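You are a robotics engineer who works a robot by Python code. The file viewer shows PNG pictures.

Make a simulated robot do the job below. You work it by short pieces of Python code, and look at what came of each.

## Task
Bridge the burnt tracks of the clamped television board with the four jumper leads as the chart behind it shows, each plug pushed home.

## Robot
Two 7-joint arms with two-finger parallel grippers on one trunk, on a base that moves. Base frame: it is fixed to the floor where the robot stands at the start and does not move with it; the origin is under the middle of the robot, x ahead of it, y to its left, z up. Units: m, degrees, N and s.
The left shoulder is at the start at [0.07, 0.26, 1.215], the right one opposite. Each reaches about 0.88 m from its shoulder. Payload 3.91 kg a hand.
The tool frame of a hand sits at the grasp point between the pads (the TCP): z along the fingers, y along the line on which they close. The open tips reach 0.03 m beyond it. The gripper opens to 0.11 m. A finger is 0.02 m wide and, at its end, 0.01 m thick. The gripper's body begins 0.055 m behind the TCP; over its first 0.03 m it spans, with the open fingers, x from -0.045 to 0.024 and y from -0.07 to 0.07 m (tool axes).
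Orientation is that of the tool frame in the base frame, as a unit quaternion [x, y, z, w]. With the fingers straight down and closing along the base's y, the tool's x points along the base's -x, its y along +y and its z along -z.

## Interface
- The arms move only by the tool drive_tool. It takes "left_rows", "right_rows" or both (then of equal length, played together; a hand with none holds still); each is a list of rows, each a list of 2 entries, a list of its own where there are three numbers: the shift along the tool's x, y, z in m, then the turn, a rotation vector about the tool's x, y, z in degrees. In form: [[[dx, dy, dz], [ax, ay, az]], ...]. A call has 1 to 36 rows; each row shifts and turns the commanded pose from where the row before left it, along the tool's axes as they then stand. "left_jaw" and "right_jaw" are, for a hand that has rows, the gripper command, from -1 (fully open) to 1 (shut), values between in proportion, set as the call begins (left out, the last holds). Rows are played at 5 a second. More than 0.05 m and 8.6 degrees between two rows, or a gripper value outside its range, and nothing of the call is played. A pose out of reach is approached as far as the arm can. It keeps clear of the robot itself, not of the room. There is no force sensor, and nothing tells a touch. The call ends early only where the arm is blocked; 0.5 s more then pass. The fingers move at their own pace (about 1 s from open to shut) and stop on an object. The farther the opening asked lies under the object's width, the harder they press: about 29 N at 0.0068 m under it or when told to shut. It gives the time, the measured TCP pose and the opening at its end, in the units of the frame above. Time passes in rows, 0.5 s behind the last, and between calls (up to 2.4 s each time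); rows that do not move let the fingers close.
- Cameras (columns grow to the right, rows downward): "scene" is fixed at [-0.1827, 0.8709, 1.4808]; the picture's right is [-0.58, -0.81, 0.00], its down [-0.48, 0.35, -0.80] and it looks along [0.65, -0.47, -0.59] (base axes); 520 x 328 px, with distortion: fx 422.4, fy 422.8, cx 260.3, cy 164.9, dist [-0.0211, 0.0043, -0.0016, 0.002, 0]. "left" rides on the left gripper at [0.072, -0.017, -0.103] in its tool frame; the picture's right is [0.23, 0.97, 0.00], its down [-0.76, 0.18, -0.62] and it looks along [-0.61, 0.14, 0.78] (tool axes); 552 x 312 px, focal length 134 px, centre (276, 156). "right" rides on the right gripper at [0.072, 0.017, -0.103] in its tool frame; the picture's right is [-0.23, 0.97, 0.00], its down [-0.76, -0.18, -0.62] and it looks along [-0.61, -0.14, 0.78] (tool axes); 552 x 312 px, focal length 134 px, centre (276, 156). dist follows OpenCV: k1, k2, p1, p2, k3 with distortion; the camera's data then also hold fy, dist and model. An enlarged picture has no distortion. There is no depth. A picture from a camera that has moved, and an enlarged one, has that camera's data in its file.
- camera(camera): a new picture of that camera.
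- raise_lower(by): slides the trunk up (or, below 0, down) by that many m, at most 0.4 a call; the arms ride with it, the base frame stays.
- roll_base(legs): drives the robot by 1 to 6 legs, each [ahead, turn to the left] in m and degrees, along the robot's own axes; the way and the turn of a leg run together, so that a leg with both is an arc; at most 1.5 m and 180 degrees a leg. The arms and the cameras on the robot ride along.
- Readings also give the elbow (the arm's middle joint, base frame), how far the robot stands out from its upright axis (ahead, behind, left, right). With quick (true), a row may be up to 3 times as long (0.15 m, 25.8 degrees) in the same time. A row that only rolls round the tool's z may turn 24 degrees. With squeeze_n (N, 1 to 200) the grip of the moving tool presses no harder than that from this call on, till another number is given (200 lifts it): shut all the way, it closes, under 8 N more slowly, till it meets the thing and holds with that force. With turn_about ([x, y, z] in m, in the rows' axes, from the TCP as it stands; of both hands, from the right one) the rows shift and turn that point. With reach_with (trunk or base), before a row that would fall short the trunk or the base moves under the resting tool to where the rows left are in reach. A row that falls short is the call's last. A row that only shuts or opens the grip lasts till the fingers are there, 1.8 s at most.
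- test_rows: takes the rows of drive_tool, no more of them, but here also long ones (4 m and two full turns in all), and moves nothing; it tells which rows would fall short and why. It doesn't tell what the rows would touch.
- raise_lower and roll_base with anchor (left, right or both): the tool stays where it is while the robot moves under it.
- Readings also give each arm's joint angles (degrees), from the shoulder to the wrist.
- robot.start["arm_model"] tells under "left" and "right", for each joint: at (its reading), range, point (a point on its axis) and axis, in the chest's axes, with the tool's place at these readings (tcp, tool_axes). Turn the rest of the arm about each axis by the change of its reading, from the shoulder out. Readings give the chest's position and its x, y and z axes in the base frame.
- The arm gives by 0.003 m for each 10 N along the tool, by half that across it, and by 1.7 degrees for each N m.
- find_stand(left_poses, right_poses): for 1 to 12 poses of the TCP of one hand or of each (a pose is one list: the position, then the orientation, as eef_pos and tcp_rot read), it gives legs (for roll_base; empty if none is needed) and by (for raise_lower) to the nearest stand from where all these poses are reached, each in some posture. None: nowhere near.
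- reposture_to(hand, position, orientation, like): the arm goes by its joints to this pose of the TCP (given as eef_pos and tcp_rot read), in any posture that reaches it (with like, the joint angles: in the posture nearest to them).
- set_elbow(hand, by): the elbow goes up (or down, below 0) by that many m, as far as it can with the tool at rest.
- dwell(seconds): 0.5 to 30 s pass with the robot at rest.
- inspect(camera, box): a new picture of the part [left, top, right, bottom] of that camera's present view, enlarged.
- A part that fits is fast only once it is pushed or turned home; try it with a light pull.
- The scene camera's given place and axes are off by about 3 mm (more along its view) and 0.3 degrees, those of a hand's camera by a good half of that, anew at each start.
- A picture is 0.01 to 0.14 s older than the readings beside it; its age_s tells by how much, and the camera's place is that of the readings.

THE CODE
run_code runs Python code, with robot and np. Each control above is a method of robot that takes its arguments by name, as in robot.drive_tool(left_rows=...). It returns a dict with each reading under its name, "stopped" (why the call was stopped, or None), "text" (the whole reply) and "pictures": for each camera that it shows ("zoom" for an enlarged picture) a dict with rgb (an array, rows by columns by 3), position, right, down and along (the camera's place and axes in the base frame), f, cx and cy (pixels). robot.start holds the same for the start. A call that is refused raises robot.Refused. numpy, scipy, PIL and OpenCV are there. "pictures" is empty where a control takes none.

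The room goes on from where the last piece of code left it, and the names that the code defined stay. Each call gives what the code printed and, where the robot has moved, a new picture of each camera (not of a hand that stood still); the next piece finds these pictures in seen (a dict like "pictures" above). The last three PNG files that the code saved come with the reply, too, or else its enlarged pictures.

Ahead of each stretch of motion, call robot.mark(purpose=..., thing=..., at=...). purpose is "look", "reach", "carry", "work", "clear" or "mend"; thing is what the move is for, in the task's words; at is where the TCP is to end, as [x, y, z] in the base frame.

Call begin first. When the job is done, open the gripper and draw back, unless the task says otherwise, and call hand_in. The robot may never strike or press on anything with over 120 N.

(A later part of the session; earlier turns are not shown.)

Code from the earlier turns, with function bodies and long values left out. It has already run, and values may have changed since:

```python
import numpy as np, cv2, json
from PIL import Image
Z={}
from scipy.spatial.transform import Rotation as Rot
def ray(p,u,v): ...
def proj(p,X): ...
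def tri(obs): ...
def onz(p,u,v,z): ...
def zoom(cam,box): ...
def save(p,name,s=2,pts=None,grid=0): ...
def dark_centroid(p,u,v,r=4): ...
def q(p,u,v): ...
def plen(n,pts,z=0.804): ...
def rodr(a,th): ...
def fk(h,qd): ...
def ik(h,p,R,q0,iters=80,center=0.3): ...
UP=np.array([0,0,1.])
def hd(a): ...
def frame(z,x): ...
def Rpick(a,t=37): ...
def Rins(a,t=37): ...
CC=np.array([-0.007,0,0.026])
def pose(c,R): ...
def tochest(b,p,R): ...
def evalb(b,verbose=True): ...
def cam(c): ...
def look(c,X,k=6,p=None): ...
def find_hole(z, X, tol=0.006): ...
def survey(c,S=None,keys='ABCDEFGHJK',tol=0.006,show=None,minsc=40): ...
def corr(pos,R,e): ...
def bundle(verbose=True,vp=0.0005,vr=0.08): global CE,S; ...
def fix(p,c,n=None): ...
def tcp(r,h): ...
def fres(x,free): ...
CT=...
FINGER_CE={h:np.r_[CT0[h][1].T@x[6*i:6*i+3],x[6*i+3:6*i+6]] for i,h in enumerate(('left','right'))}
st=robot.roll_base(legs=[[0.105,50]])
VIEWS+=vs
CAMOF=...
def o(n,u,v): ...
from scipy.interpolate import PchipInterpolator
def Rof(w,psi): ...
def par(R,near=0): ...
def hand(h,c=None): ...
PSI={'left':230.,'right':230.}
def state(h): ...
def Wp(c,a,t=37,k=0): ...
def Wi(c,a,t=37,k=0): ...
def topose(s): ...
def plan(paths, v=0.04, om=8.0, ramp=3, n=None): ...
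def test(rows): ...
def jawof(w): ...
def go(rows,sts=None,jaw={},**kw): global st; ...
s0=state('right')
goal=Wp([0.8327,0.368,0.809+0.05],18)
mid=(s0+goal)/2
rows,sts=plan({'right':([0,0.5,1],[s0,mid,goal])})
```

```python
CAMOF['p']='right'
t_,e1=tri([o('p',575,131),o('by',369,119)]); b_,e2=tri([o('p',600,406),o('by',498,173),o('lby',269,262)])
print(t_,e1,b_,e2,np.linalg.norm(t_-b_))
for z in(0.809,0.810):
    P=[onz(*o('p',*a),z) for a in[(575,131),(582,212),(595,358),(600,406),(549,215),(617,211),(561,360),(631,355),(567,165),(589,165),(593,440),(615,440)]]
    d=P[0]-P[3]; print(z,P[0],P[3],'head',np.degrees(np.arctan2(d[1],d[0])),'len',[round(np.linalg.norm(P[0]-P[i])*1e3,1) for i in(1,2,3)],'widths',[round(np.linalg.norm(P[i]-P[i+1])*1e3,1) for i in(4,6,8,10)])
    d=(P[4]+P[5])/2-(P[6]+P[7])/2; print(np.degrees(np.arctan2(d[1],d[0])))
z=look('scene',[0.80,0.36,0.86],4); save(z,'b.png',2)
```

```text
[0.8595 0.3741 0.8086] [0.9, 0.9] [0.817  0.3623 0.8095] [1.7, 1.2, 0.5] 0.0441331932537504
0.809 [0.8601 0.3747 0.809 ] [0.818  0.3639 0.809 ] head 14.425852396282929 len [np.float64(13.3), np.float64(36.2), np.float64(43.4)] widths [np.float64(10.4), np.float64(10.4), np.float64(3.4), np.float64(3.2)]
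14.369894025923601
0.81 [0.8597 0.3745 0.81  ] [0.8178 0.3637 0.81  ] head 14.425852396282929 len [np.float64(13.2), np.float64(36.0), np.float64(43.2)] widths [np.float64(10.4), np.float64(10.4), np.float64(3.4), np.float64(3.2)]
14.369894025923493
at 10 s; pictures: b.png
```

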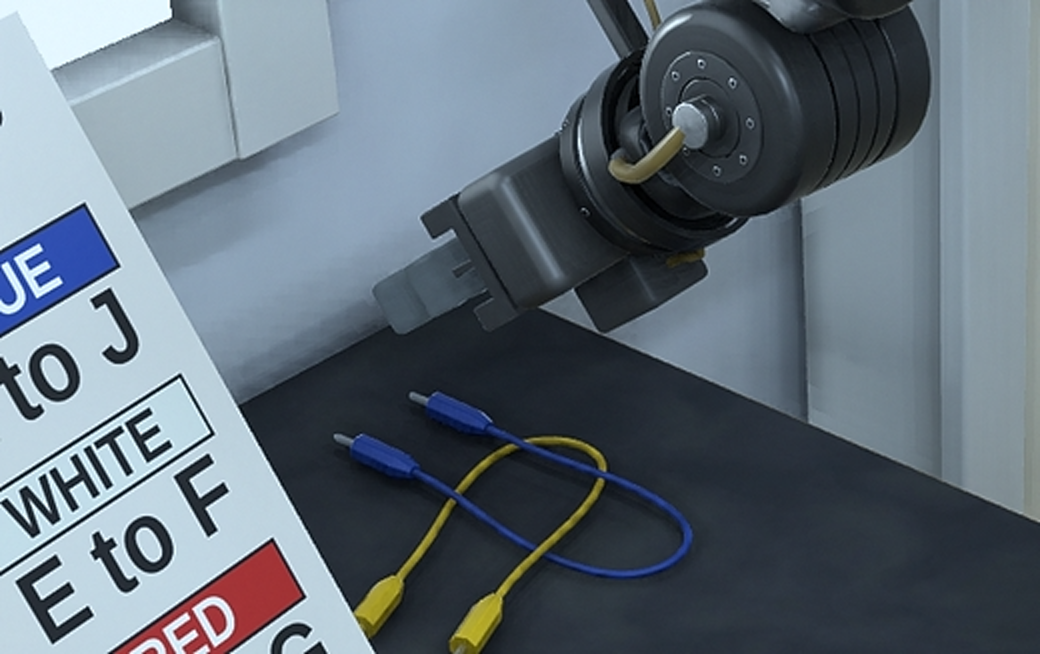

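```python
def line(h,goal,v=0.02,ramp=2,n=None,s0=None):
    s0=state(h) if s0 is None else s0
    return plan({h:([0,1],[s0,np.array(goal,float)])},v=v,ramp=ramp,n=n)
goal=Wp([0.8350,0.3682,0.8089],14.4)
rows,sts=line('right',goal,v=0.015)
robot.mark(purpose='reach',thing='blue jumper lead',at=topose(goal)[0].tolist())
go(rows,sts)
Z['p']=look('right',goal[:3],6); save(Z['p'],'a.png',2)
z=look('scene',goal[:3],6); save(z,'b.png',2)
```

```text
t 11.1 stopped None
right [0.8347 0.3684 0.8094] [51.4 13.3 14.4] err [-0.3  0.2  0.5  0.   0.1 -0. ] w 0.0321 q [83.0, 21.6, -124.2, 68.5, -49.1, -46.5, -5.0]
at 11 s; pictures: scene, right, a.png, b.png
```

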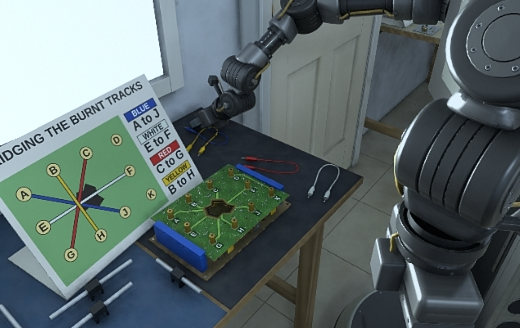

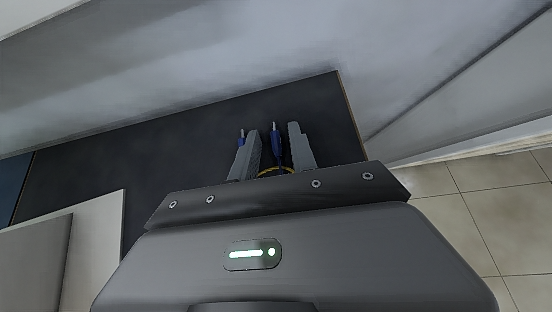

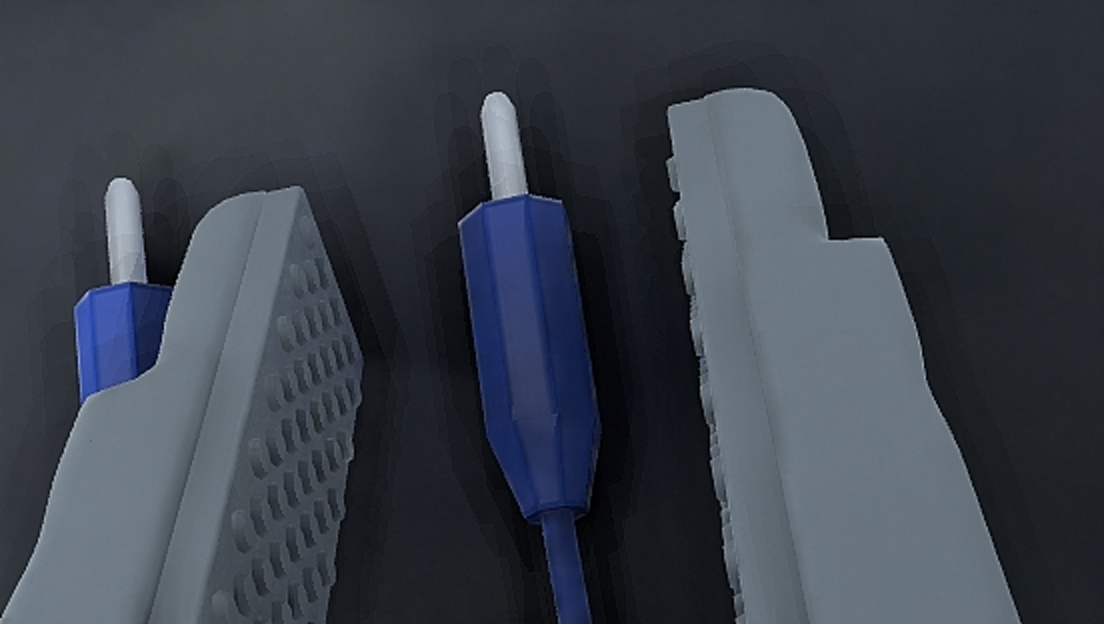

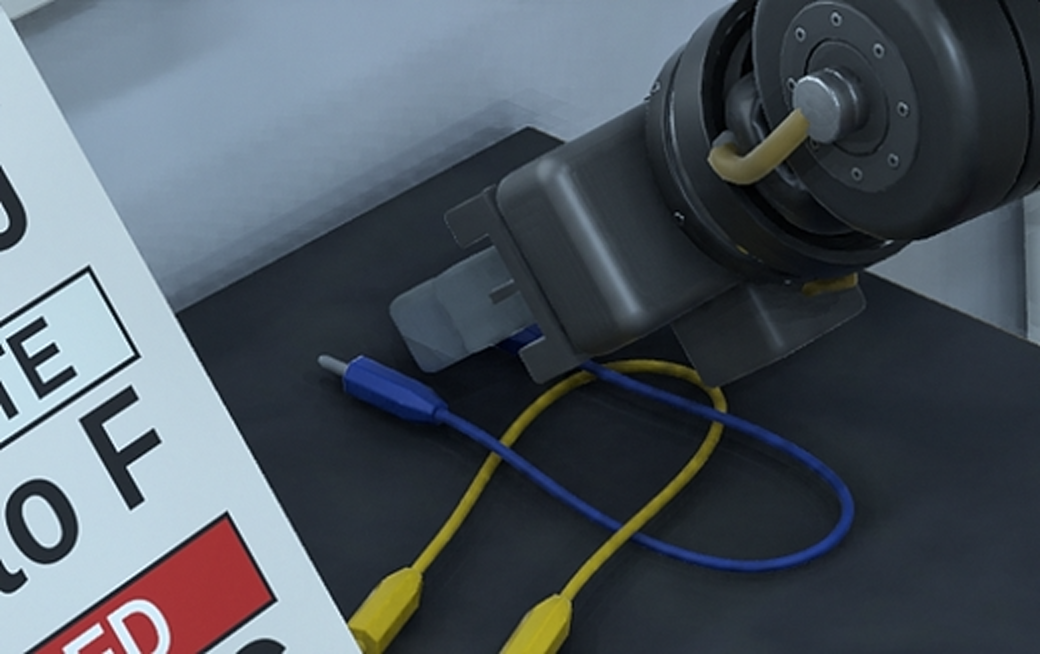

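```python
p,R=hand('right')
for z in(0.807,0.809,0.811):
    P=[onz(*o('p',*a),z) for a in[(496,92),(557,513)]]
    d=P[0]-P[1]; print(z,P,'len',np.linalg.norm(d),'head',np.degrees(np.arctan2(d[1],d[0])),'tool',[R.T@(a-p) for a in P])
print('corner',p+R@[-0.01,0,0.03], st['right_eef_pos'],p)
```

```text
0.807 [array([0.8598, 0.3747, 0.807 ]), array([0.8175, 0.3638, 0.807 ])] len 0.04368799666061213 head 14.327288321274594 tool [array([0.0066, 0.0002, 0.0481]), array([-0.0197,  0.0002,  0.0132])]
0.809 [array([0.8588, 0.3741, 0.809 ]), array([0.817 , 0.3635, 0.809 ])] len 0.04307450438411528 head 14.32728832127456 tool [array([0.0075, 0.0005, 0.046 ]), array([-0.0184,  0.0004,  0.0116])]
0.811 [array([0.8577, 0.3736, 0.811 ]), array([0.8166, 0.3631, 0.811 ])] len 0.04246101210761845 head 14.327288321274594 tool [array([0.0084, 0.0008, 0.0439]), array([-0.0171,  0.0007,  0.01  ])]
corner [0.8361 0.3688 0.8046] [0.8199, 0.3653, 0.831] [0.8187 0.3643 0.8307]
at 11 s; pictures: none, as the robot has not moved
```

```python
ZERO=[[0,0,0],[0,0,0]]
def wrow(h,d,R=None):
    R=hand(h)[1] if R is None else R
    return [(R.T@np.array(d,float)).tolist(),[0,0,0]]
robot.mark(purpose='reach',thing='blue jumper lead',at=(p+[0,0,-0.0012]).tolist())
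go({'right':[wrow('right',[0.0005,0.0003,-0.0012]),ZERO,ZERO,ZERO]},jaw={'right':1.0})
Z['p']=look('right',goal[:3],6); save(Z['p'],'a.png',2)
```

```text
t 12.0 stopped None
right [0.8345 0.3699 0.8091] [51.4 13.3 14.4] err  w 0.0094 q [82.8, 21.4, -124.3, 68.2, -48.9, -46.4, -5.1]
at 12 s; pictures: scene, right, a.png
```

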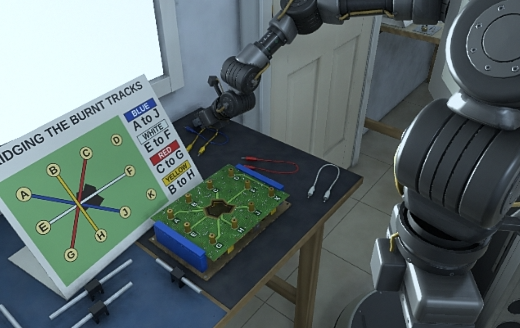

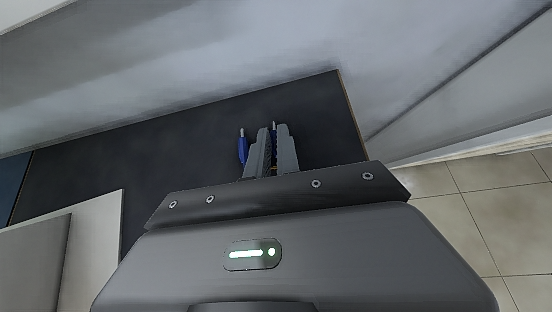

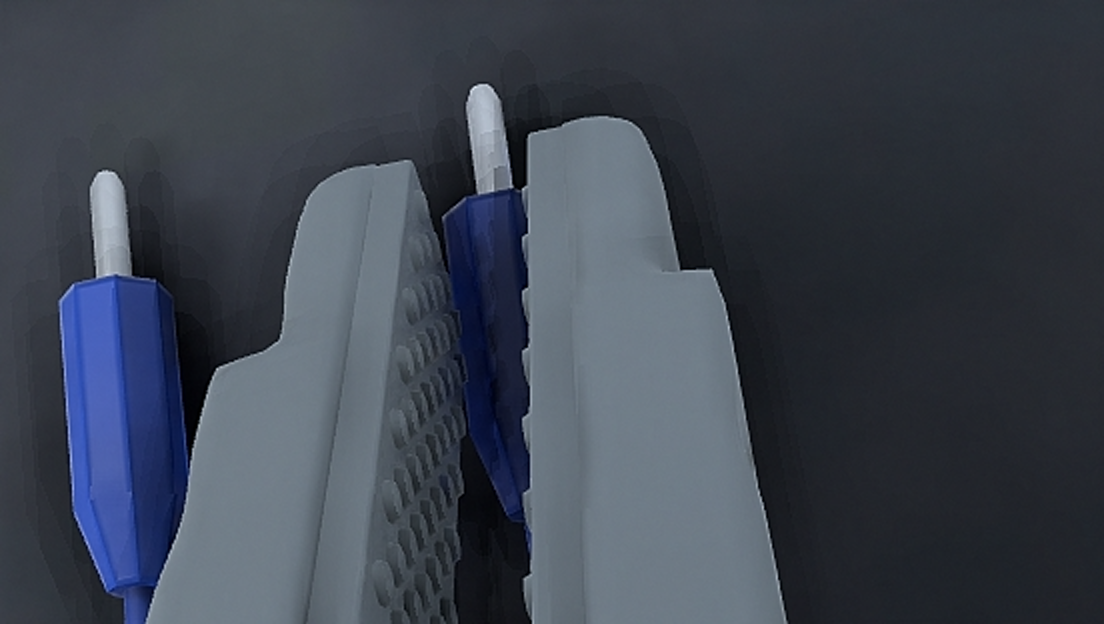

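```python
s0=state('right')
a=s0.copy(); a[:3]=[0.815,0.365,0.86]; a[5]-=8
g=Wi([0.58,0.35,1.07],60,k=-1)
m=(s0+g)/2; m[:3]=[0.69,0.345,0.97]
rows,sts=plan({'right':([0,0.13,0.55,1],[s0,a,m,g])},v=0.025); test(rows)
robot.mark(purpose='carry',thing='blue jumper lead',at=topose(g)[0].tolist())
go(rows,sts)
z=look('scene',[0.68,0.37,0.92],2.2); save(z,'b.png',2)
```

```text
24 rows: right hand would fall short: row 23 (row 23: joint 5, 7 at its end (1 is at the shoulder); short by 0.005 m and 2.0 degrees; the last pose is in reach with the trunk moved by -0.1 m; with reach_with the robot looks for a place from which the rows are in reach)
t 17.3 stopped None
right [0.5866 0.3489 1.0657] [  19.    31.7 -116.6] err [ 6.6 -1.1 -4.3  0.5 -0.4  3.4] w 0.0093 q [108.3, 33.2, -93.6, 129.2, -83.4, -20.9, 172.7]
at 18 s; pictures: scene, right, b.png
```

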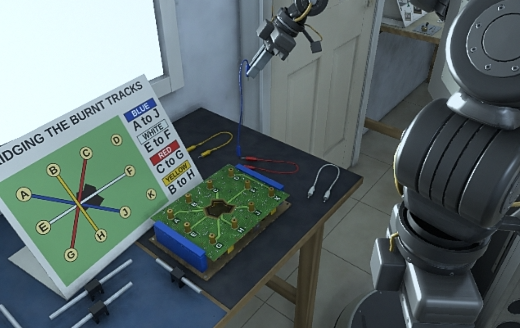

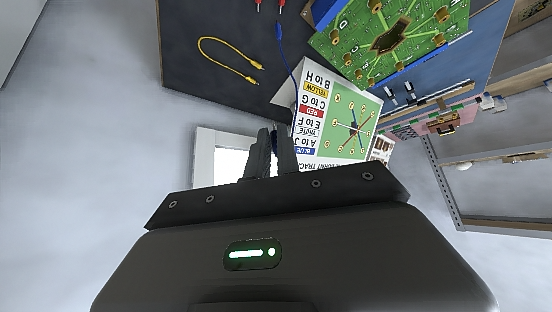

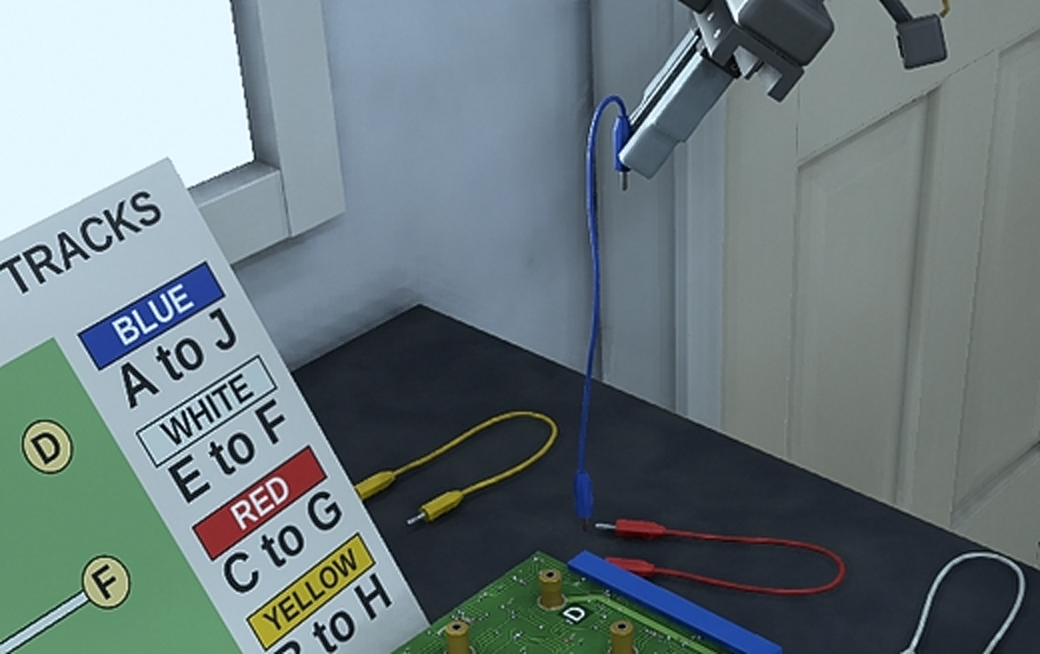

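```python
v=survey('right',S); VIEWS.append(v); Image.fromarray(v['tiles']).save('t.png'); bundle(vp=0.0002,vr=0.03)
s=state('right'); p,R=hand('right')
Z['a']=look('right',s[:3],6); Z['b']=look('scene',s[:3],6); Z['c']=look('right',s[:3]+[0.01,0.015,-0.21],6); Z['d']=look('scene',s[:3]+[0.01,0.015,-0.21],6)
CAMOF.update(a='right',b='scene',c='right',d='scene')
def sheet(names,fn='a.png',cols=2,s=1.5):
    ims=[]
    for n in names:
        im=np.zeros((328,552,3),np.uint8); a=Z[n]['rgb']; im[:a.shape[0],:a.shape[1]]=a; ims.append(im)
    while len(ims)%cols: ims.append(np.zeros((328,552,3),np.uint8))
    save(np.vstack([np.hstack(ims[i:i+cols]) for i in range(0,len(ims),cols)]),fn,s)
def crop(n,X,half=80,s=4,gamma=0.8):
    z=Z[n]; u,v=proj(fix(z,CAMOF[n]),X); H,W=z['rgb'].shape[:2]
    u0=int(np.clip(u-half,0,W-2*half)); v0=int(np.clip(v-half,0,H-2*half)); z['o']=(u0,v0,s)
    im=cv2.resize(np.ascontiguousarray(z['rgb'][v0:v0+2*half,u0:u0+2*half]),None,fx=s,fy=s,interpolation=cv2.INTER_CUBIC)
    return (255*(im/255.)**gamma).astype(np.uint8)
def oc(n,u,v):
    u0,v0,s=Z[n]['o']; return (fix(Z[n],CAMOF[n]),u0+u/s,v0+v/s)
Image.fromarray(np.hstack([crop('a',s[:3]-[0,0,0.005],128,2.5),crop('b',s[:3],80,4)])).save('a.png')
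X=s[:3]+[0.01,0.015,-0.21]
Image.fromarray(np.hstack([crop('c',X,128,2.5),crop('d',X,80,4)])).save('b.png')
```

```text
rms px 0.09146488073743182
scene [-0.72 -1.45 -3.18] [-0.111  0.266  0.379]
left [ 1.93  0.4  -2.7 ] [-0.061 -0.037 -0.019]
right [2.45 0.68 0.07] [ 0.072 -0.066 -0.059]
  view left [-0.1  -0.02 -0.05] [ 0.014 -0.004  0.013] 10
  view right [ 0.12  0.05 -0.04] [-0.05   0.021 -0.009] 10
  view left [0.02 0.09 0.08] [-0.016  0.002 -0.014] 8
  view right [-0.03 -0.05 -0.01] [ 0.008 -0.006 -0.012] 6
  view right [-0.02 -0.07  0.01] [ 0.039 -0.017  0.02 ] 8
{'A': [0.4649, 0.6398, 0.8725], 'B': [0.4882, 0.5841, 0.8725], 'C': [0.5012, 0.5204, 0.8725], 'D': [0.5104, 0.4556, 0.8725], 'E': [0.4077, 0.6297, 0.8725], 'F': [0.4499, 0.4497, 0.8725], 'G': [0.3504, 0.604, 0.8725], 'H': [0.3602, 0.5446, 0.8725], 'J': [0.3821, 0.4863, 0.8725], 'K': [0.3953, 0.4216, 0.8725]}
at 18 s; pictures: t.png, a.png, b.png
```

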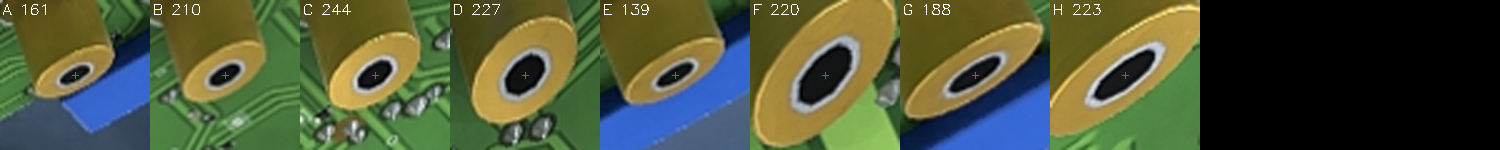

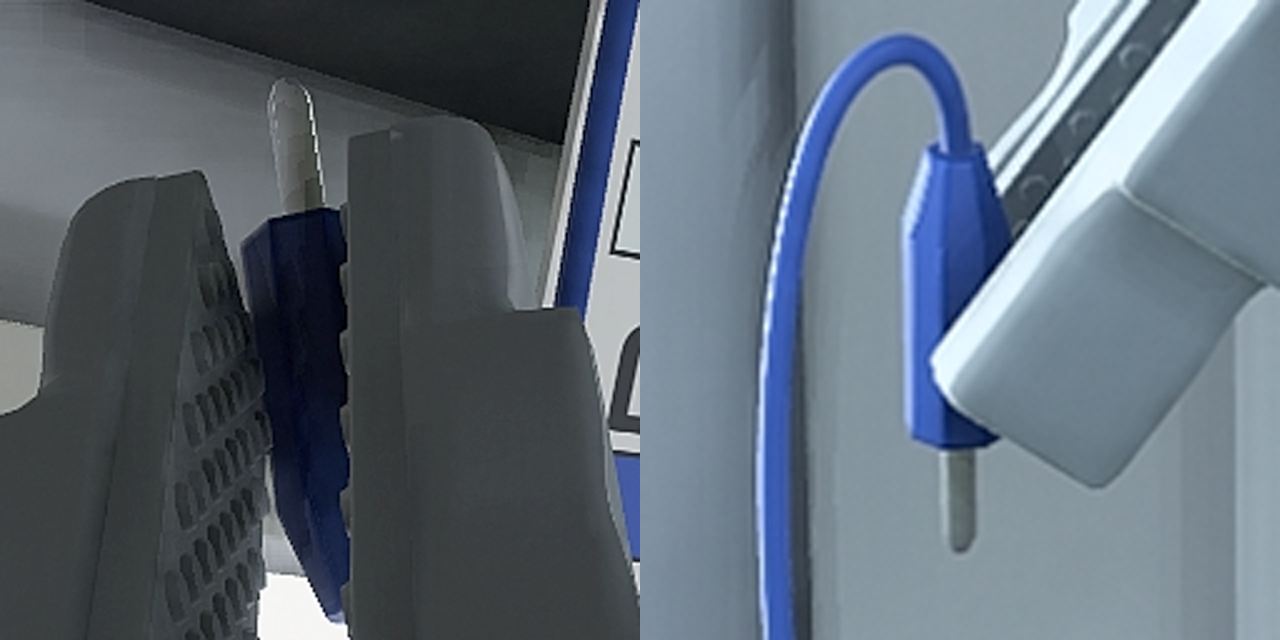

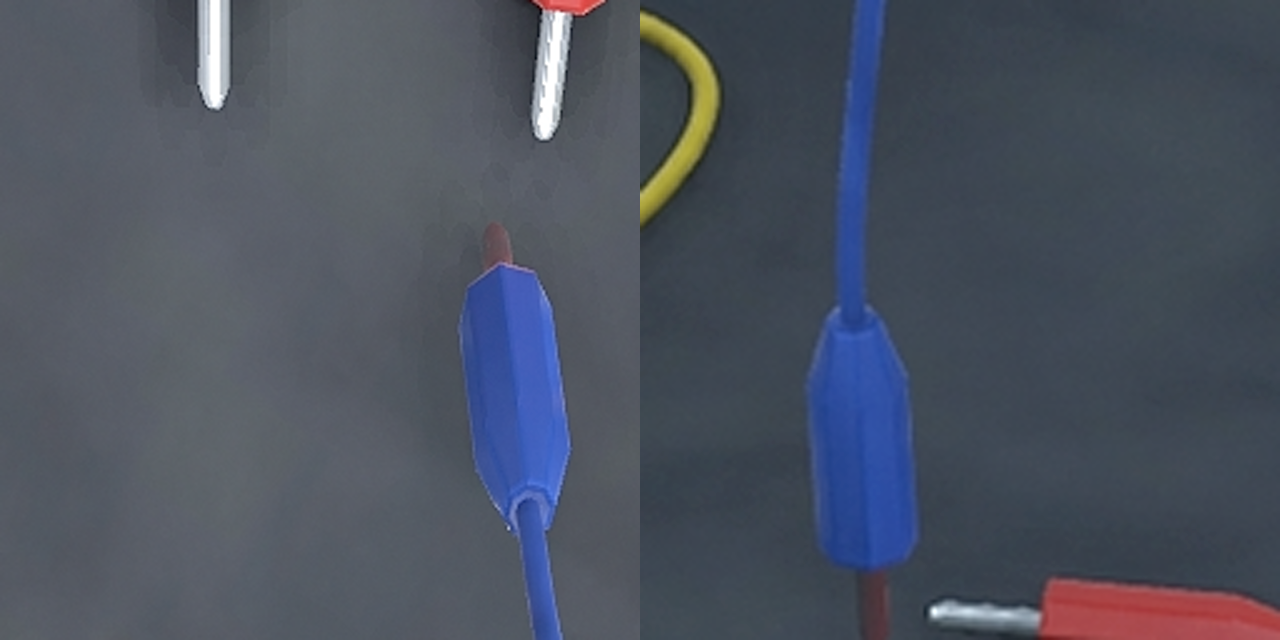

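```python
tip,e=tri([oc('a',290,78),oc('b',959-640,553)]); print('tip',tip,e,'tool',R.T@(tip-p))
tipc,e=tri([oc('a',293,100),oc('b',959-640,537)]); print('tipc',tipc,e,'tool',R.T@(tipc-p))
bk,e=tri([oc('a',352,622),oc('b',957-640,148)]); print('back',bk,e,'tool',R.T@(bk-p)); d=tip-bk; print(np.linalg.norm(d),R.T@d/np.linalg.norm(d),np.degrees(np.arctan2((R.T@d)[0],(R.T@d)[2])))
hb,e=tri([oc('c',532,508),oc('d',852-640,318)]); print('hang back',hb,e,hb-s[:3])
hf,e=tri([oc('c',502,298),oc('d',871-640,545)]); print('hang face',hf,e,hf-hb)
def chest():
    return np.array(st['chest position']),np.array(st['chest axes']).T
def ikw(h,s,q0=None,dz=0):
    c,Rc=chest(); p,R=topose(s); q0=st[h+'_joint angles'] if q0 is None else q0
    qd,err,mg,el=ik(h,Rc.T@(p-c-[0,0,dz]),Rc.T@R,q0,60,center=0.1)
    return np.round(qd),round(err*1e3,1),round(mg),np.round(Rc@el+c+[0,0,dz],2)
for c_ in([0.44,0.50,1.16],[0.44,0.42,1.13],[0.50,0.48,1.16]):
  for a in(70,90,110):
    print(c_,a,ikw('right',Wi(c_,a,k=-1)),ikw('right',Wi(c_,a,50,k=-1))[:3])
for a in(60,75,90,105): print('J',a,ikw('right',Wi(S['J']+[0,0,0.012],a,k=-1)))
for a in(-30,-10,10,30): print('A',a,ikw('left',Wi(S['A']+[0,0,0.012],a)),ikw('left',Wi([0.44,0.52,0.94],a))[:3])
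```

```text
tip [0.5872 0.349  1.0419] [0.2, 0.2] tool [0.0076 0.0003 0.0468]
tipc [0.5871 0.349  1.0438] [0.1, 0.1] tool [0.0065 0.0003 0.0453]
back [0.586  0.3491 1.086 ] [0.3, 0.3] tool [-0.0184 -0.0008  0.0112]
0.044096172097521334 [0.5911 0.0231 0.8063] 36.24311452070989
hang back [0.5849 0.3853 0.8724] [0.3, 0.3] [-0.0011  0.0366 -0.1949]
hang face [0.5846 0.384  0.8415] [0.5, 0.5] [-0.0003 -0.0014 -0.0308]
[0.44, 0.5, 1.16] 70 (array([ 126.,    5., -102.,  103.,  -67.,   -4.,  171.]), np.float64(0.0), 1, array([0.54, 0.17, 1.43])) (array([117.,   7., -92., 112., -78., -25., 172.]), np.float64(22.4), 0)
[0.44, 0.5, 1.16] 90 (array([119.,  14., -96., 104., -62.,  -2., 145.]), np.float64(0.0), 22, array([0.59, 0.14, 1.4 ])) (array([113.,  19., -91., 114., -59., -20., 146.]), np.float64(0.0), 25)
[0.44, 0.5, 1.16] 110 (array([114.,  19., -91.,  99., -58.,   8., 119.]), np.float64(0.0), 26, array([0.62, 0.13, 1.36])) (array([104.,  26., -83., 108., -53.,  -6., 116.]), np.float64(0.0), 31)
[0.44, 0.42, 1.13] 70 (array([122.,  12., -95., 123., -75., -10., 172.]), np.float64(52.0), 0, array([0.58, 0.14, 1.42])) (array([ 132.,    7., -111.,  133.,  -64.,  -27.,  172.]), np.float64(106.4), 0)
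[0.44, 0.42, 1.13] 90 (array([121.,  21., -98., 124., -61.,  -8., 156.]), np.float64(0.0), 16, array([0.62, 0.1 , 1.4 ])) (array([116.,  25., -97., 132., -59., -26., 157.]), np.float64(0.0), 12)
[0.44, 0.42, 1.13] 110 (array([113.,  28., -91., 119., -58.,   2., 127.]), np.float64(0.0), 25, array([0.66, 0.08, 1.35])) (array([102.,  35., -83., 125., -53., -11., 122.]), np.float64(0.0), 19)
[0.5, 0.48, 1.16] 70 (array([ 124.,   14., -103.,  105.,  -66.,   -4.,  164.]), np.float64(0.0), 8, array([0.58, 0.13, 1.42])) (array([ 122.,   16., -102.,  116.,  -65.,  -23.,  170.]), np.float64(0.0), 2)
[0.5, 0.48, 1.16] 90 (array([118.,  22., -96., 104., -61.,  -0., 137.]), np.float64(0.0), 23, array([0.63, 0.1 , 1.38])) (array([110.,  28., -89., 114., -58., -17., 137.]), np.float64(0.0), 26)
[0.5, 0.48, 1.16] 110 (array([113.,  26., -92.,  98., -58.,  11., 112.]), np.float64(0.0), 26, array([0.65, 0.09, 1.35])) (array([103.,  33., -83., 106., -52.,   0., 109.]), np.float64(0.0), 32)
J 60 (array([ 80.,  -7., -96.,  97., -84., -48., 172.]), np.float64(53.0), 0, array([0.51, 0.26, 1.15]))
J 75 (array([  86.,   -0., -103.,  104.,  -69.,  -44.,  165.]), np.float64(0.0), 7, array([0.56, 0.24, 1.18]))
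J 90 (array([ 80.,   9., -96., 106., -59., -41., 135.]), np.float64(0.0), 25, array([0.6 , 0.2 , 1.15]))
J 105 (array([ 77.,  14., -93., 104., -52., -31., 111.]), np.float64(0.0), 32, array([0.62, 0.17, 1.13]))
A -30 (array([-66., 147.,  38.,  73.,  -3.,  30.,  87.]), np.float64(235.2), 0, array([-0.01,  0.62,  1.33])) (array([-66., 147.,  49.,  98., -15.,  13.,  91.]), np.float64(133.5), 0)
A -10 (array([-66., 147.,  40.,  83.,  -6.,  10., 103.]), np.float64(206.8), 0, array([-0.01,  0.62,  1.33])) (array([-66., 147.,  51., 106., -20.,  -7., 110.]), np.float64(127.1), 0)
A 10 (array([-66., 147.,  43.,  91., -14.,  -9., 121.]), np.float64(203.6), 0, array([-0.01,  0.62,  1.33])) (array([-66., 147.,  55., 113., -31., -24., 135.]), np.float64(152.4), 0)
A 30 (array([-66., 147.,  48.,  97., -29., -24., 145.]), np.float64(229.4), 0, array([-0.  ,  0.62,  1.33])) (array([-66., 147.,  62., 118., -53., -35., 169.]), np.float64(212.2), 0)
at 18 s; pictures: none, as the robot has not moved
```

```python
sl=state('left')
w1=Wi([0.39,0.56,0.95],0); w2=Wi(S['A']+[0,0,0.012],-10)
rows,sts=plan({'left':([0,0.7,1],[sl,w1,w2])}); test(rows)
q0=[84,49,-82,102,-57,-7,95]
for a in(-40,-25,-10,10,30): print('A',a,ikw('left',Wi(S['A']+[0,0,0.012],a),q0),ikw('left',Wi([0.44,0.52,0.94],a),q0))
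```

```text
19 rows: left hand would fall short: row 14, 15, 16, 17, 18 (row 14: joint 1, 2 at its end (1 is at the shoulder); short by 0.038 m and 4.0 degrees; another posture of the arm reaches the last pose; with reach_with the robot looks for a place from which the rows are in reach)
A -40 (array([  85.,   11., -108.,   37.,  -51.,   43.,   40.]), np.float64(0.0), 33, array([0.15, 0.58, 1.18])) (array([ 86.,  26., -92.,  84., -53.,  16.,  63.]), np.float64(0.0), 31, array([0.06, 0.62, 1.19]))
A -25 (array([ 81.,  21., -93.,  57., -51.,  19.,  55.]), np.float64(0.0), 33, array([0.09, 0.61, 1.16])) (array([ 84.,  29., -89.,  94., -52.,   1.,  79.]), np.float64(0.0), 32, array([0.04, 0.63, 1.18]))
A -10 (array([ 78.,  25., -87.,  70., -49.,   2.,  72.]), np.float64(0.0), 35, array([0.06, 0.62, 1.14])) (array([ 83.,  29., -88., 101., -53., -12.,  96.]), np.float64(0.0), 31, array([0.04, 0.63, 1.17]))
A 10 (array([ 76.,  26., -85.,  80., -49., -17.,  93.]), np.float64(0.0), 35, array([0.05, 0.62, 1.13])) (array([ 85.,  25., -91., 107., -58., -28., 123.]), np.float64(0.0), 26, array([0.06, 0.62, 1.18]))
A 30 (array([ 76.,  23., -84.,  84., -55., -34., 116.]), np.float64(0.0), 29, array([0.07, 0.61, 1.13])) (array([  93.,   16., -101.,  109.,  -66.,  -36.,  158.]), np.float64(0.0), 14, array([0.12, 0.6 , 1.23]))
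at 18 s; pictures: scene
```

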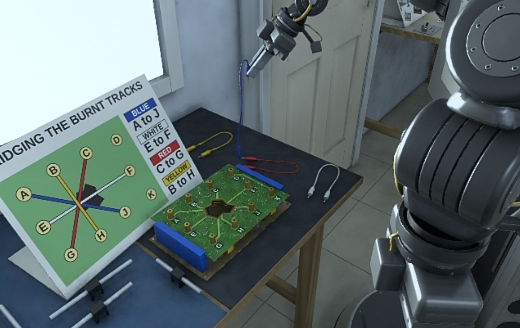

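```python
def ok(rows):
    t=robot.test_rows(**{h+'_rows':r for h,r in rows.items()})['text']; print(len(next(iter(rows.values()))),'rows:',t); return 'every row is in reach' in t
s0=state('right'); g=Wi([0.45,0.49,1.16],90,k=-1)
a=s0+(g-s0)*0.35; a[:3]=[0.565,0.37,1.125]
rows,sts=plan({'right':([0,0.35,1],[s0,a,g])},v=0.022,ramp=4)
wl=Wi([0.372,0.535,0.952],-10); ql=ikw('left',wl,q0); print(ql)
c,Rc=chest()
for f in np.linspace(0,1,9):
    P,Rr,pts,_=fk('left',np.array(st['left_joint angles'])*(1-f)+ql[0]*f); P=Rc@P+c; Rr=Rc@Rr
    print(round(f,2),np.round(P+Rr@[0,0,0.03],3),'cam',np.round(P+Rr@[0.072,0,-0.103],3),'elbow',np.round(Rc@pts[3]+c,2))
if ok(rows):
    robot.mark(purpose='carry',thing='blue jumper lead',at=topose(g)[0].tolist())
    go(rows,sts)
```

```text
(array([ 84.,  40., -87., 112., -54., -11.,  97.]), np.float64(0.0), 30, array([-0.03,  0.64,  1.18]))
0.0 [-0.074  0.614  1.088] cam [-0.121  0.559  1.221] elbow [-0.28  0.49  1.43]
0.12 [-0.074  0.627  1.05 ] cam [-0.142  0.571  1.172] elbow [-0.33  0.49  1.37]
0.25 [-0.048  0.635  1.006] cam [-0.137  0.582  1.117] elbow [-0.35  0.5   1.3 ]
0.38 [0.003 0.636 0.968] cam [-0.104  0.59   1.064] elbow [-0.34  0.52  1.23]
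0.5 [0.074 0.631 0.94 ] cam [-0.048  0.595  1.023] elbow [-0.3   0.55  1.18]
0.62 [0.155 0.616 0.928] cam [0.023 0.595 0.998] elbow [-0.25  0.58  1.14]
0.75 [0.236 0.592 0.928] cam [0.098 0.588 0.99 ] elbow [-0.18  0.61  1.13]
0.88 [0.308 0.564 0.936] cam [0.17  0.575 0.996] elbow [-0.11  0.63  1.15]
1.0 [0.368 0.538 0.949] cam [0.233 0.562 1.011] elbow [-0.03  0.64  1.18]
15 rows: every row is in reach
t 21.5 stopped None
right [0.4498 0.4899 1.1586] [  0.1  36.6 -90.2] err [-0.2 -0.1 -1.4  0.1 -0.4 -0.2] w 0.0093 q [117.6, 16.0, -93.3, 105.1, -64.2, -2.5, 144.3]
at 23 s; pictures: scene, right
```

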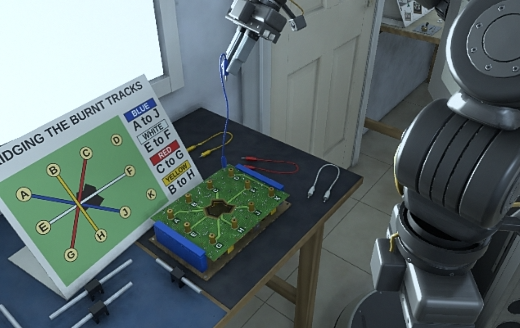

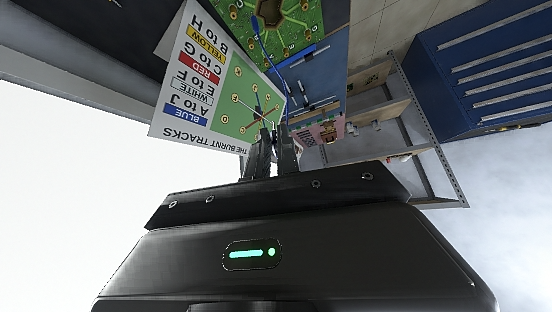

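```python
c_=cam('left'); print('cabinet',onz(c_,490,60,0.05),onz(c_,392,120,0.05))
s=state('right'); X=s[:3]+[-0.015,0.033,-0.21]
Z['c']=look('right',X,6); Z['d']=look('scene',X,6)
Image.fromarray(np.hstack([crop('c',X,128,2.5),crop('d',X,128,2.5)])).save('b.png')
```

```text
cabinet [-1.4363  1.2916  0.05  ] [-0.8283  1.4869  0.05  ]
at 25 s; pictures: b.png
```

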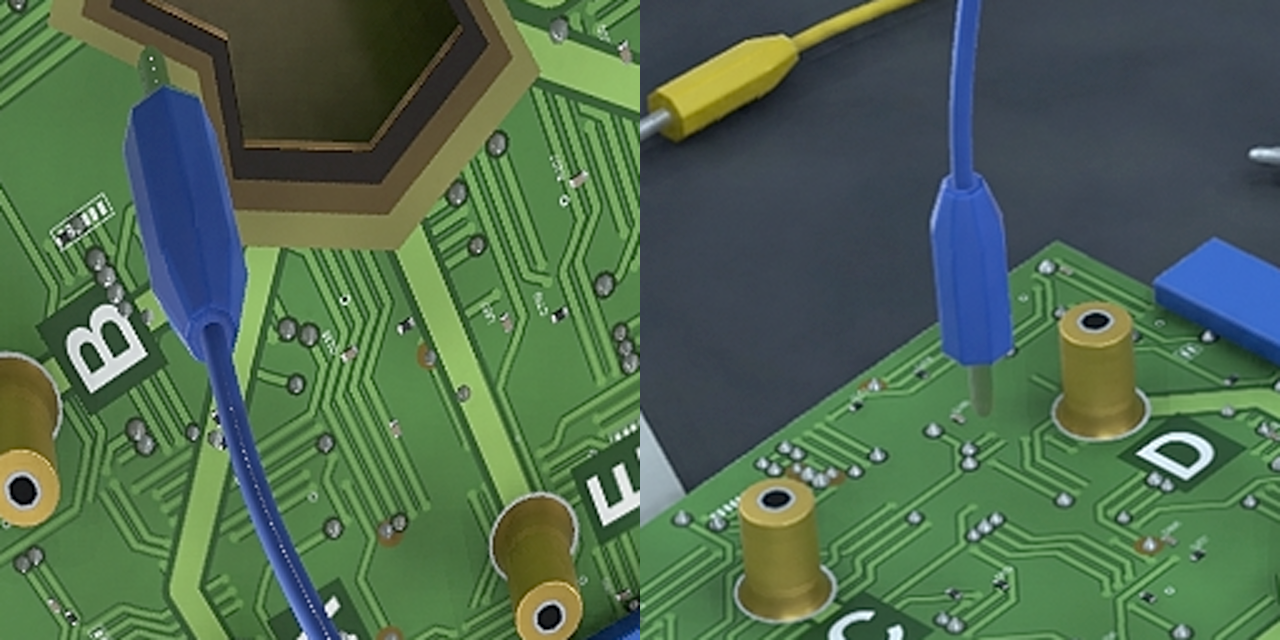

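```python
hb,e=tri([oc('c',210,335),oc('d',963-640,184)]); ht,e2=tri([oc('c',149,47),oc('d',984-640,416)]); print(hb,e,ht,e2,ht-hb,np.linalg.norm(ht-hb))
hc=ht+(hb-ht)*0.0266/0.0435
wl=Wi(hc-0.05*hd(-10),-10); ql=ikw('left',wl,q0); print(wl,ql)
p_,R_=topose(wl)
robot.mark(purpose='reach',thing='blue jumper lead, second plug',at=p_.tolist())
st=robot.reposture_to(hand='left',position=p_.tolist(),orientation=Rot.from_matrix(R_).as_quat().tolist(),like=ql[0].tolist())
print(st['text']); PSI['left']=170; print(state('left')-wl)
```

```text
[0.4476 0.5133 0.9609] [0.6, 0.6] [0.4494 0.5111 0.9169] [0.9, 0.9] [ 0.0018 -0.0022 -0.044 ] 0.04405581063876985
[  0.3991   0.5211   0.9438  36.4379  -6.425  170.    ] (array([ 83.,  35., -88., 109., -53., -13.,  98.]), np.float64(0.0), 31, array([0.  , 0.64, 1.18]))
clock: 28.3
left_eef_pos: [0.3784, 0.5239, 0.9595]
left_tcp_rot: [0.081, 0.945, -0.025, 0.316]
left_gripper_width: 0.1098
left_joint angles: [80.9, 34.8, -85.0, 109.1, -55.3, -14.3, 97.0]
left_elbow: [0.0025, 0.6369, 1.1699]
right_eef_pos: [0.4517, 0.4695, 1.1749]
right_tcp_rot: [-0.669, 0.673, 0.222, 0.223]
right_gripper_width: 0.0093
right_joint angles: [117.4, 16.0, -93.4, 105.3, -64.0, -2.8, 144.4]
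right_elbow: [0.6078, 0.1348, 1.3875]
trunk travel left (down, up): [-0.725, 0.215]
robot x, y, heading: [0.0924, 0.0403, 49.9]
stands out: [0.621, 0.284, 0.517, 0.39]
chest position: [0.094, 0.043, 1.2187]
chest axes: [[0.6436, 0.7654, -0.0001], [-0.7654, 0.6436, -0.0002], [-0.0001, 0.0002, 1.0]]
[-0.0018  0.001   0.0017  0.0006  0.1056 -0.0425]
at 28 s; pictures: scene, left
```

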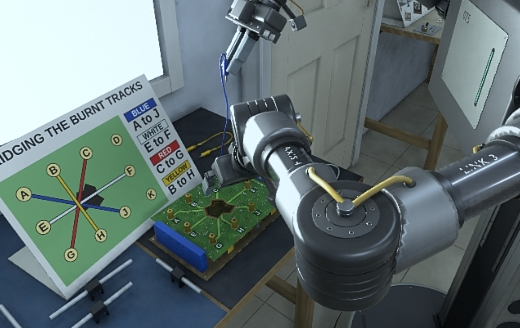

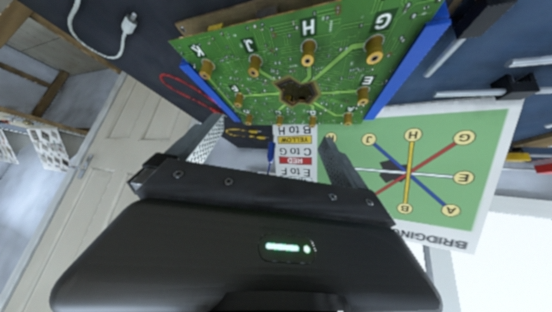

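```python
vs=[survey(c,S,minsc=110) for c in('left','right')]
Image.fromarray(np.vstack([v['tiles'] for v in vs])).save('t.png'); VIEWS+=vs; bundle(vp=0.0003,vr=0.04)
X=hc; Z['c']=look('right',X,6); Z['e']=look('left',X,6); CAMOF['e']='left'
Image.fromarray(np.hstack([crop('c',X,128,2.5),crop('e',X,128,2.5)])).save('b.png')
```

```text
rms px 0.08239255622007921
scene [-0.38 -0.55 -2.37] [-0.137  0.212  0.346]
left [ 1.33 -0.65 -1.33] [-0.102  0.028 -0.018]
right [ 2.79 -0.08  1.34] [ 0.042 -0.053 -0.093]
  view left [-0.23  0.37 -0.09] [0.017 0.04  0.011] 10
  view right [ 0.18  0.33 -0.18] [-0.047  0.042 -0.015] 10
  view left [-0.12  0.12  0.24] [-0.    -0.007 -0.044] 8
  view right [ 0.01 -0.03 -0.1 ] [ 0.013 -0.01  -0.022] 6
  view right [-0.14 -0.33 -0.17] [ 0.107 -0.006  0.016] 8
  view left [ 0.12 -0.73  0.02] [-0.023 -0.028  0.028] 10
  view right [0.18 0.11 0.36] [-0.037 -0.024  0.015] 6
{'A': [0.4648, 0.6404, 0.871], 'B': [0.4881, 0.5847, 0.871], 'C': [0.5012, 0.521, 0.871], 'D': [0.5104, 0.4563, 0.871], 'E': [0.4076, 0.6302, 0.871], 'F': [0.45, 0.4503, 0.871], 'G': [0.3504, 0.6045, 0.871], 'H': [0.3602, 0.5451, 0.871], 'J': [0.3821, 0.4869, 0.871], 'K': [0.3954, 0.4222, 0.871]}
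at 28 s; pictures: t.png, b.png
```

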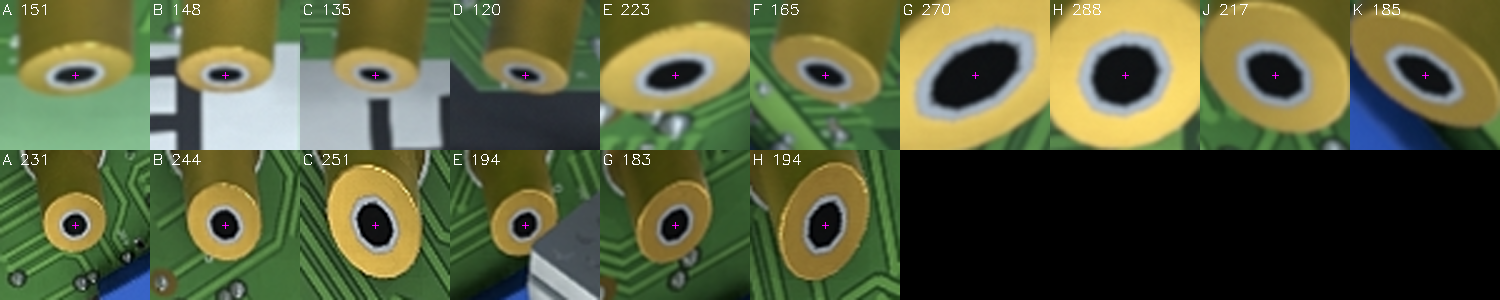

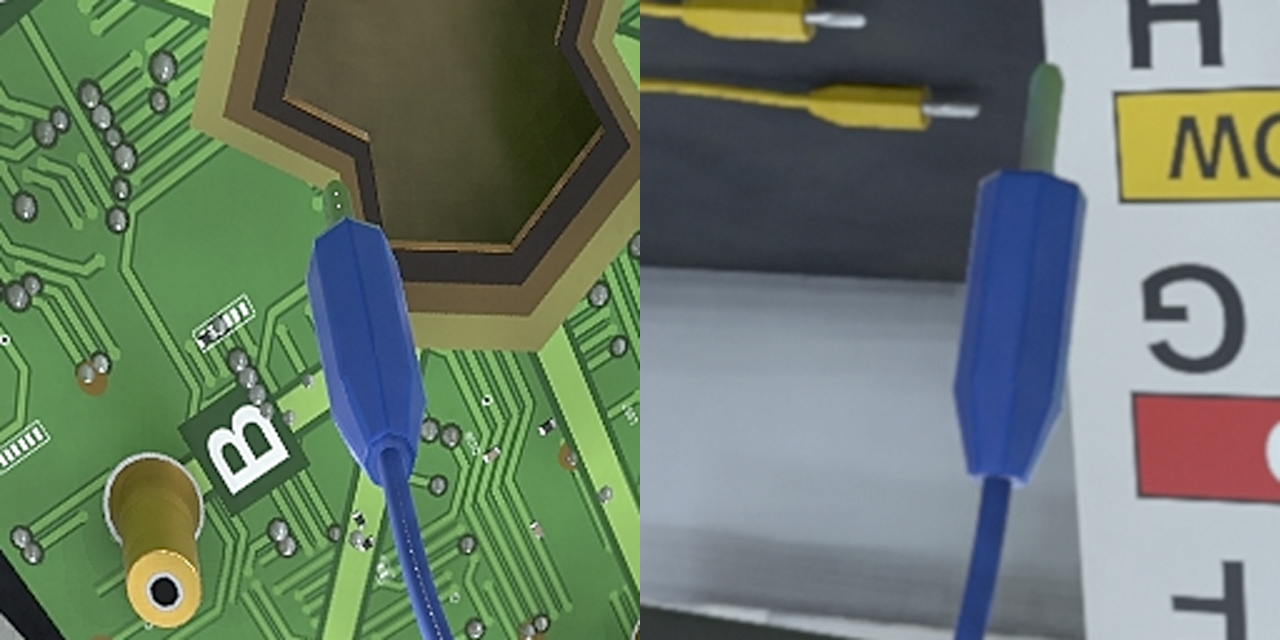

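```python
hb2,e=tri([oc('c',391,460),oc('e',997-640,478)]); ht2,e2=tri([oc('c',335,180),oc('e',1047-640,63)]); print(hb2,e,ht2,e2,ht2-hb2,np.linalg.norm(ht2-hb2))
print('moved',(hb2-hb)*1e3,(ht2-ht)*1e3, state('right'), Z['c']['age_s'],Z['e']['age_s'])
print(robot.camera(camera='left')['clock'] if 'clock' in robot.camera(camera='left') else robot.camera(camera='left')['text'])
```

```text
[0.4435 0.5182 0.9598] [0.6, 0.6] [0.4448 0.5166 0.9161] [0.8, 0.8] [ 0.0013 -0.0016 -0.0438] 0.04380699551613034
moved [-4.0745  4.9521 -1.0316] [-4.6642  5.5116 -0.8272] [  0.4496   0.4909   1.1576   0.1055  36.5985 -90.1539] 0.036 0.04
taken
at 28 s; pictures: none, as the robot has not moved
```

```python
def hanggoal(tip,back,a,t=37):
    ax=(back-tip)/np.linalg.norm(back-tip)
    return Wi(tip+ax*0.0268+0.0048*hd(a),a,t)
g=hanggoal(ht2,hb2,-10)
rows,sts=line('left',g,v=0.014)
if ok(rows):
    robot.mark(purpose='reach',thing='blue jumper lead, second plug',at=topose(g)[0].tolist())
    go(rows,sts,jaw={'left':jawof(0.03)})
    X=(ht2+hb2)/2; Z['c']=look('right',X,6); Z['e']=look('left',X,6)
    Image.fromarray(np.hstack([crop('c',X,128,2.5),crop('e',X,156,320/156)])).save('b.png')
```

```text
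6 rows: every row is in reach
t 30.0 stopped None
left [0.4486 0.5153 0.9429] [ 36.6  -6.3 170. ] err [-0.2 -1.5  0.1  0.2  0.1 -0. ] w 0.0304 q [81.3, 27.4, -84.9, 100.0, -55.3, -13.5, 95.5]
at 30 s; pictures: scene, left, b.png
```

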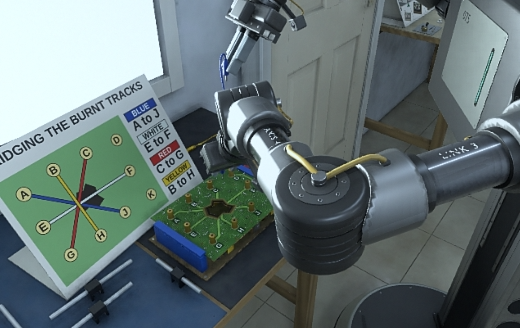

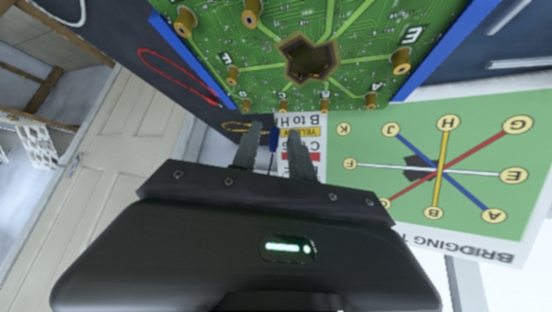

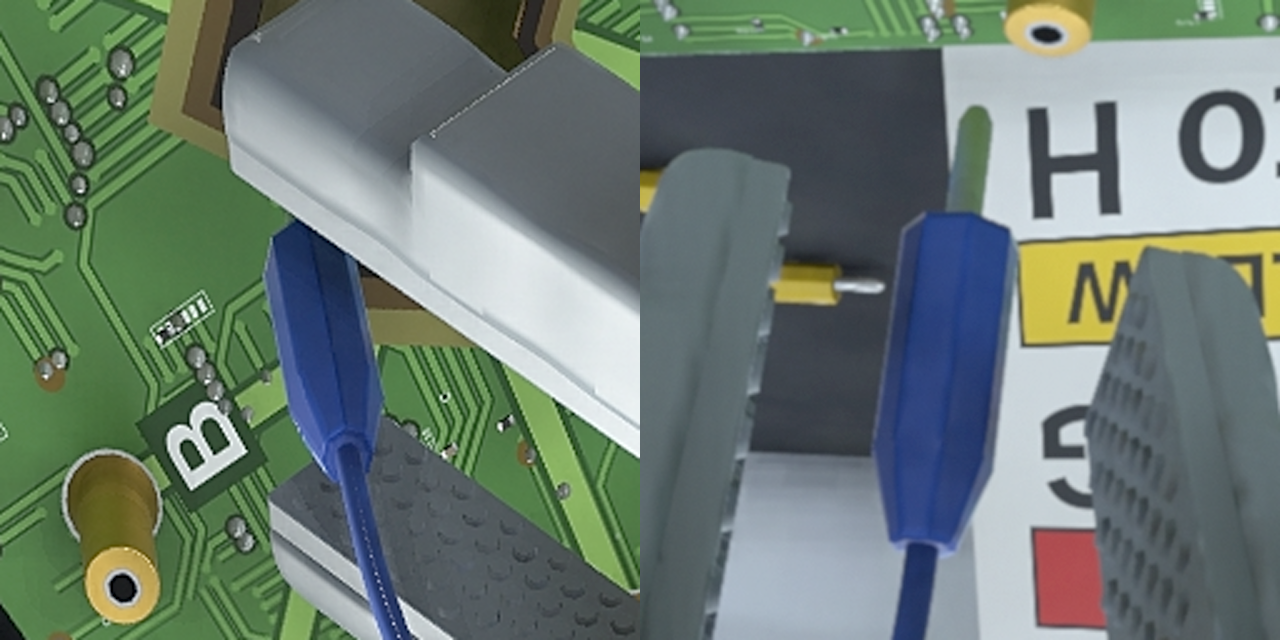

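```python
go({'left':[ZERO]},jaw={'left':1.0})
Z['c']=look('right',X,6); Z['e']=look('left',X,6)
Image.fromarray(np.hstack([crop('c',X,128,2.5),crop('e',X,156,320/156)])).save('b.png')
```

```text
t 30.8 stopped None
left [0.4488 0.5157 0.9426] [ 36.6  -6.3 170. ] err  w 0.0096 q [81.2, 27.4, -84.9, 99.9, -55.3, -13.4, 95.4]
at 31 s; pictures: scene, left, b.png
```

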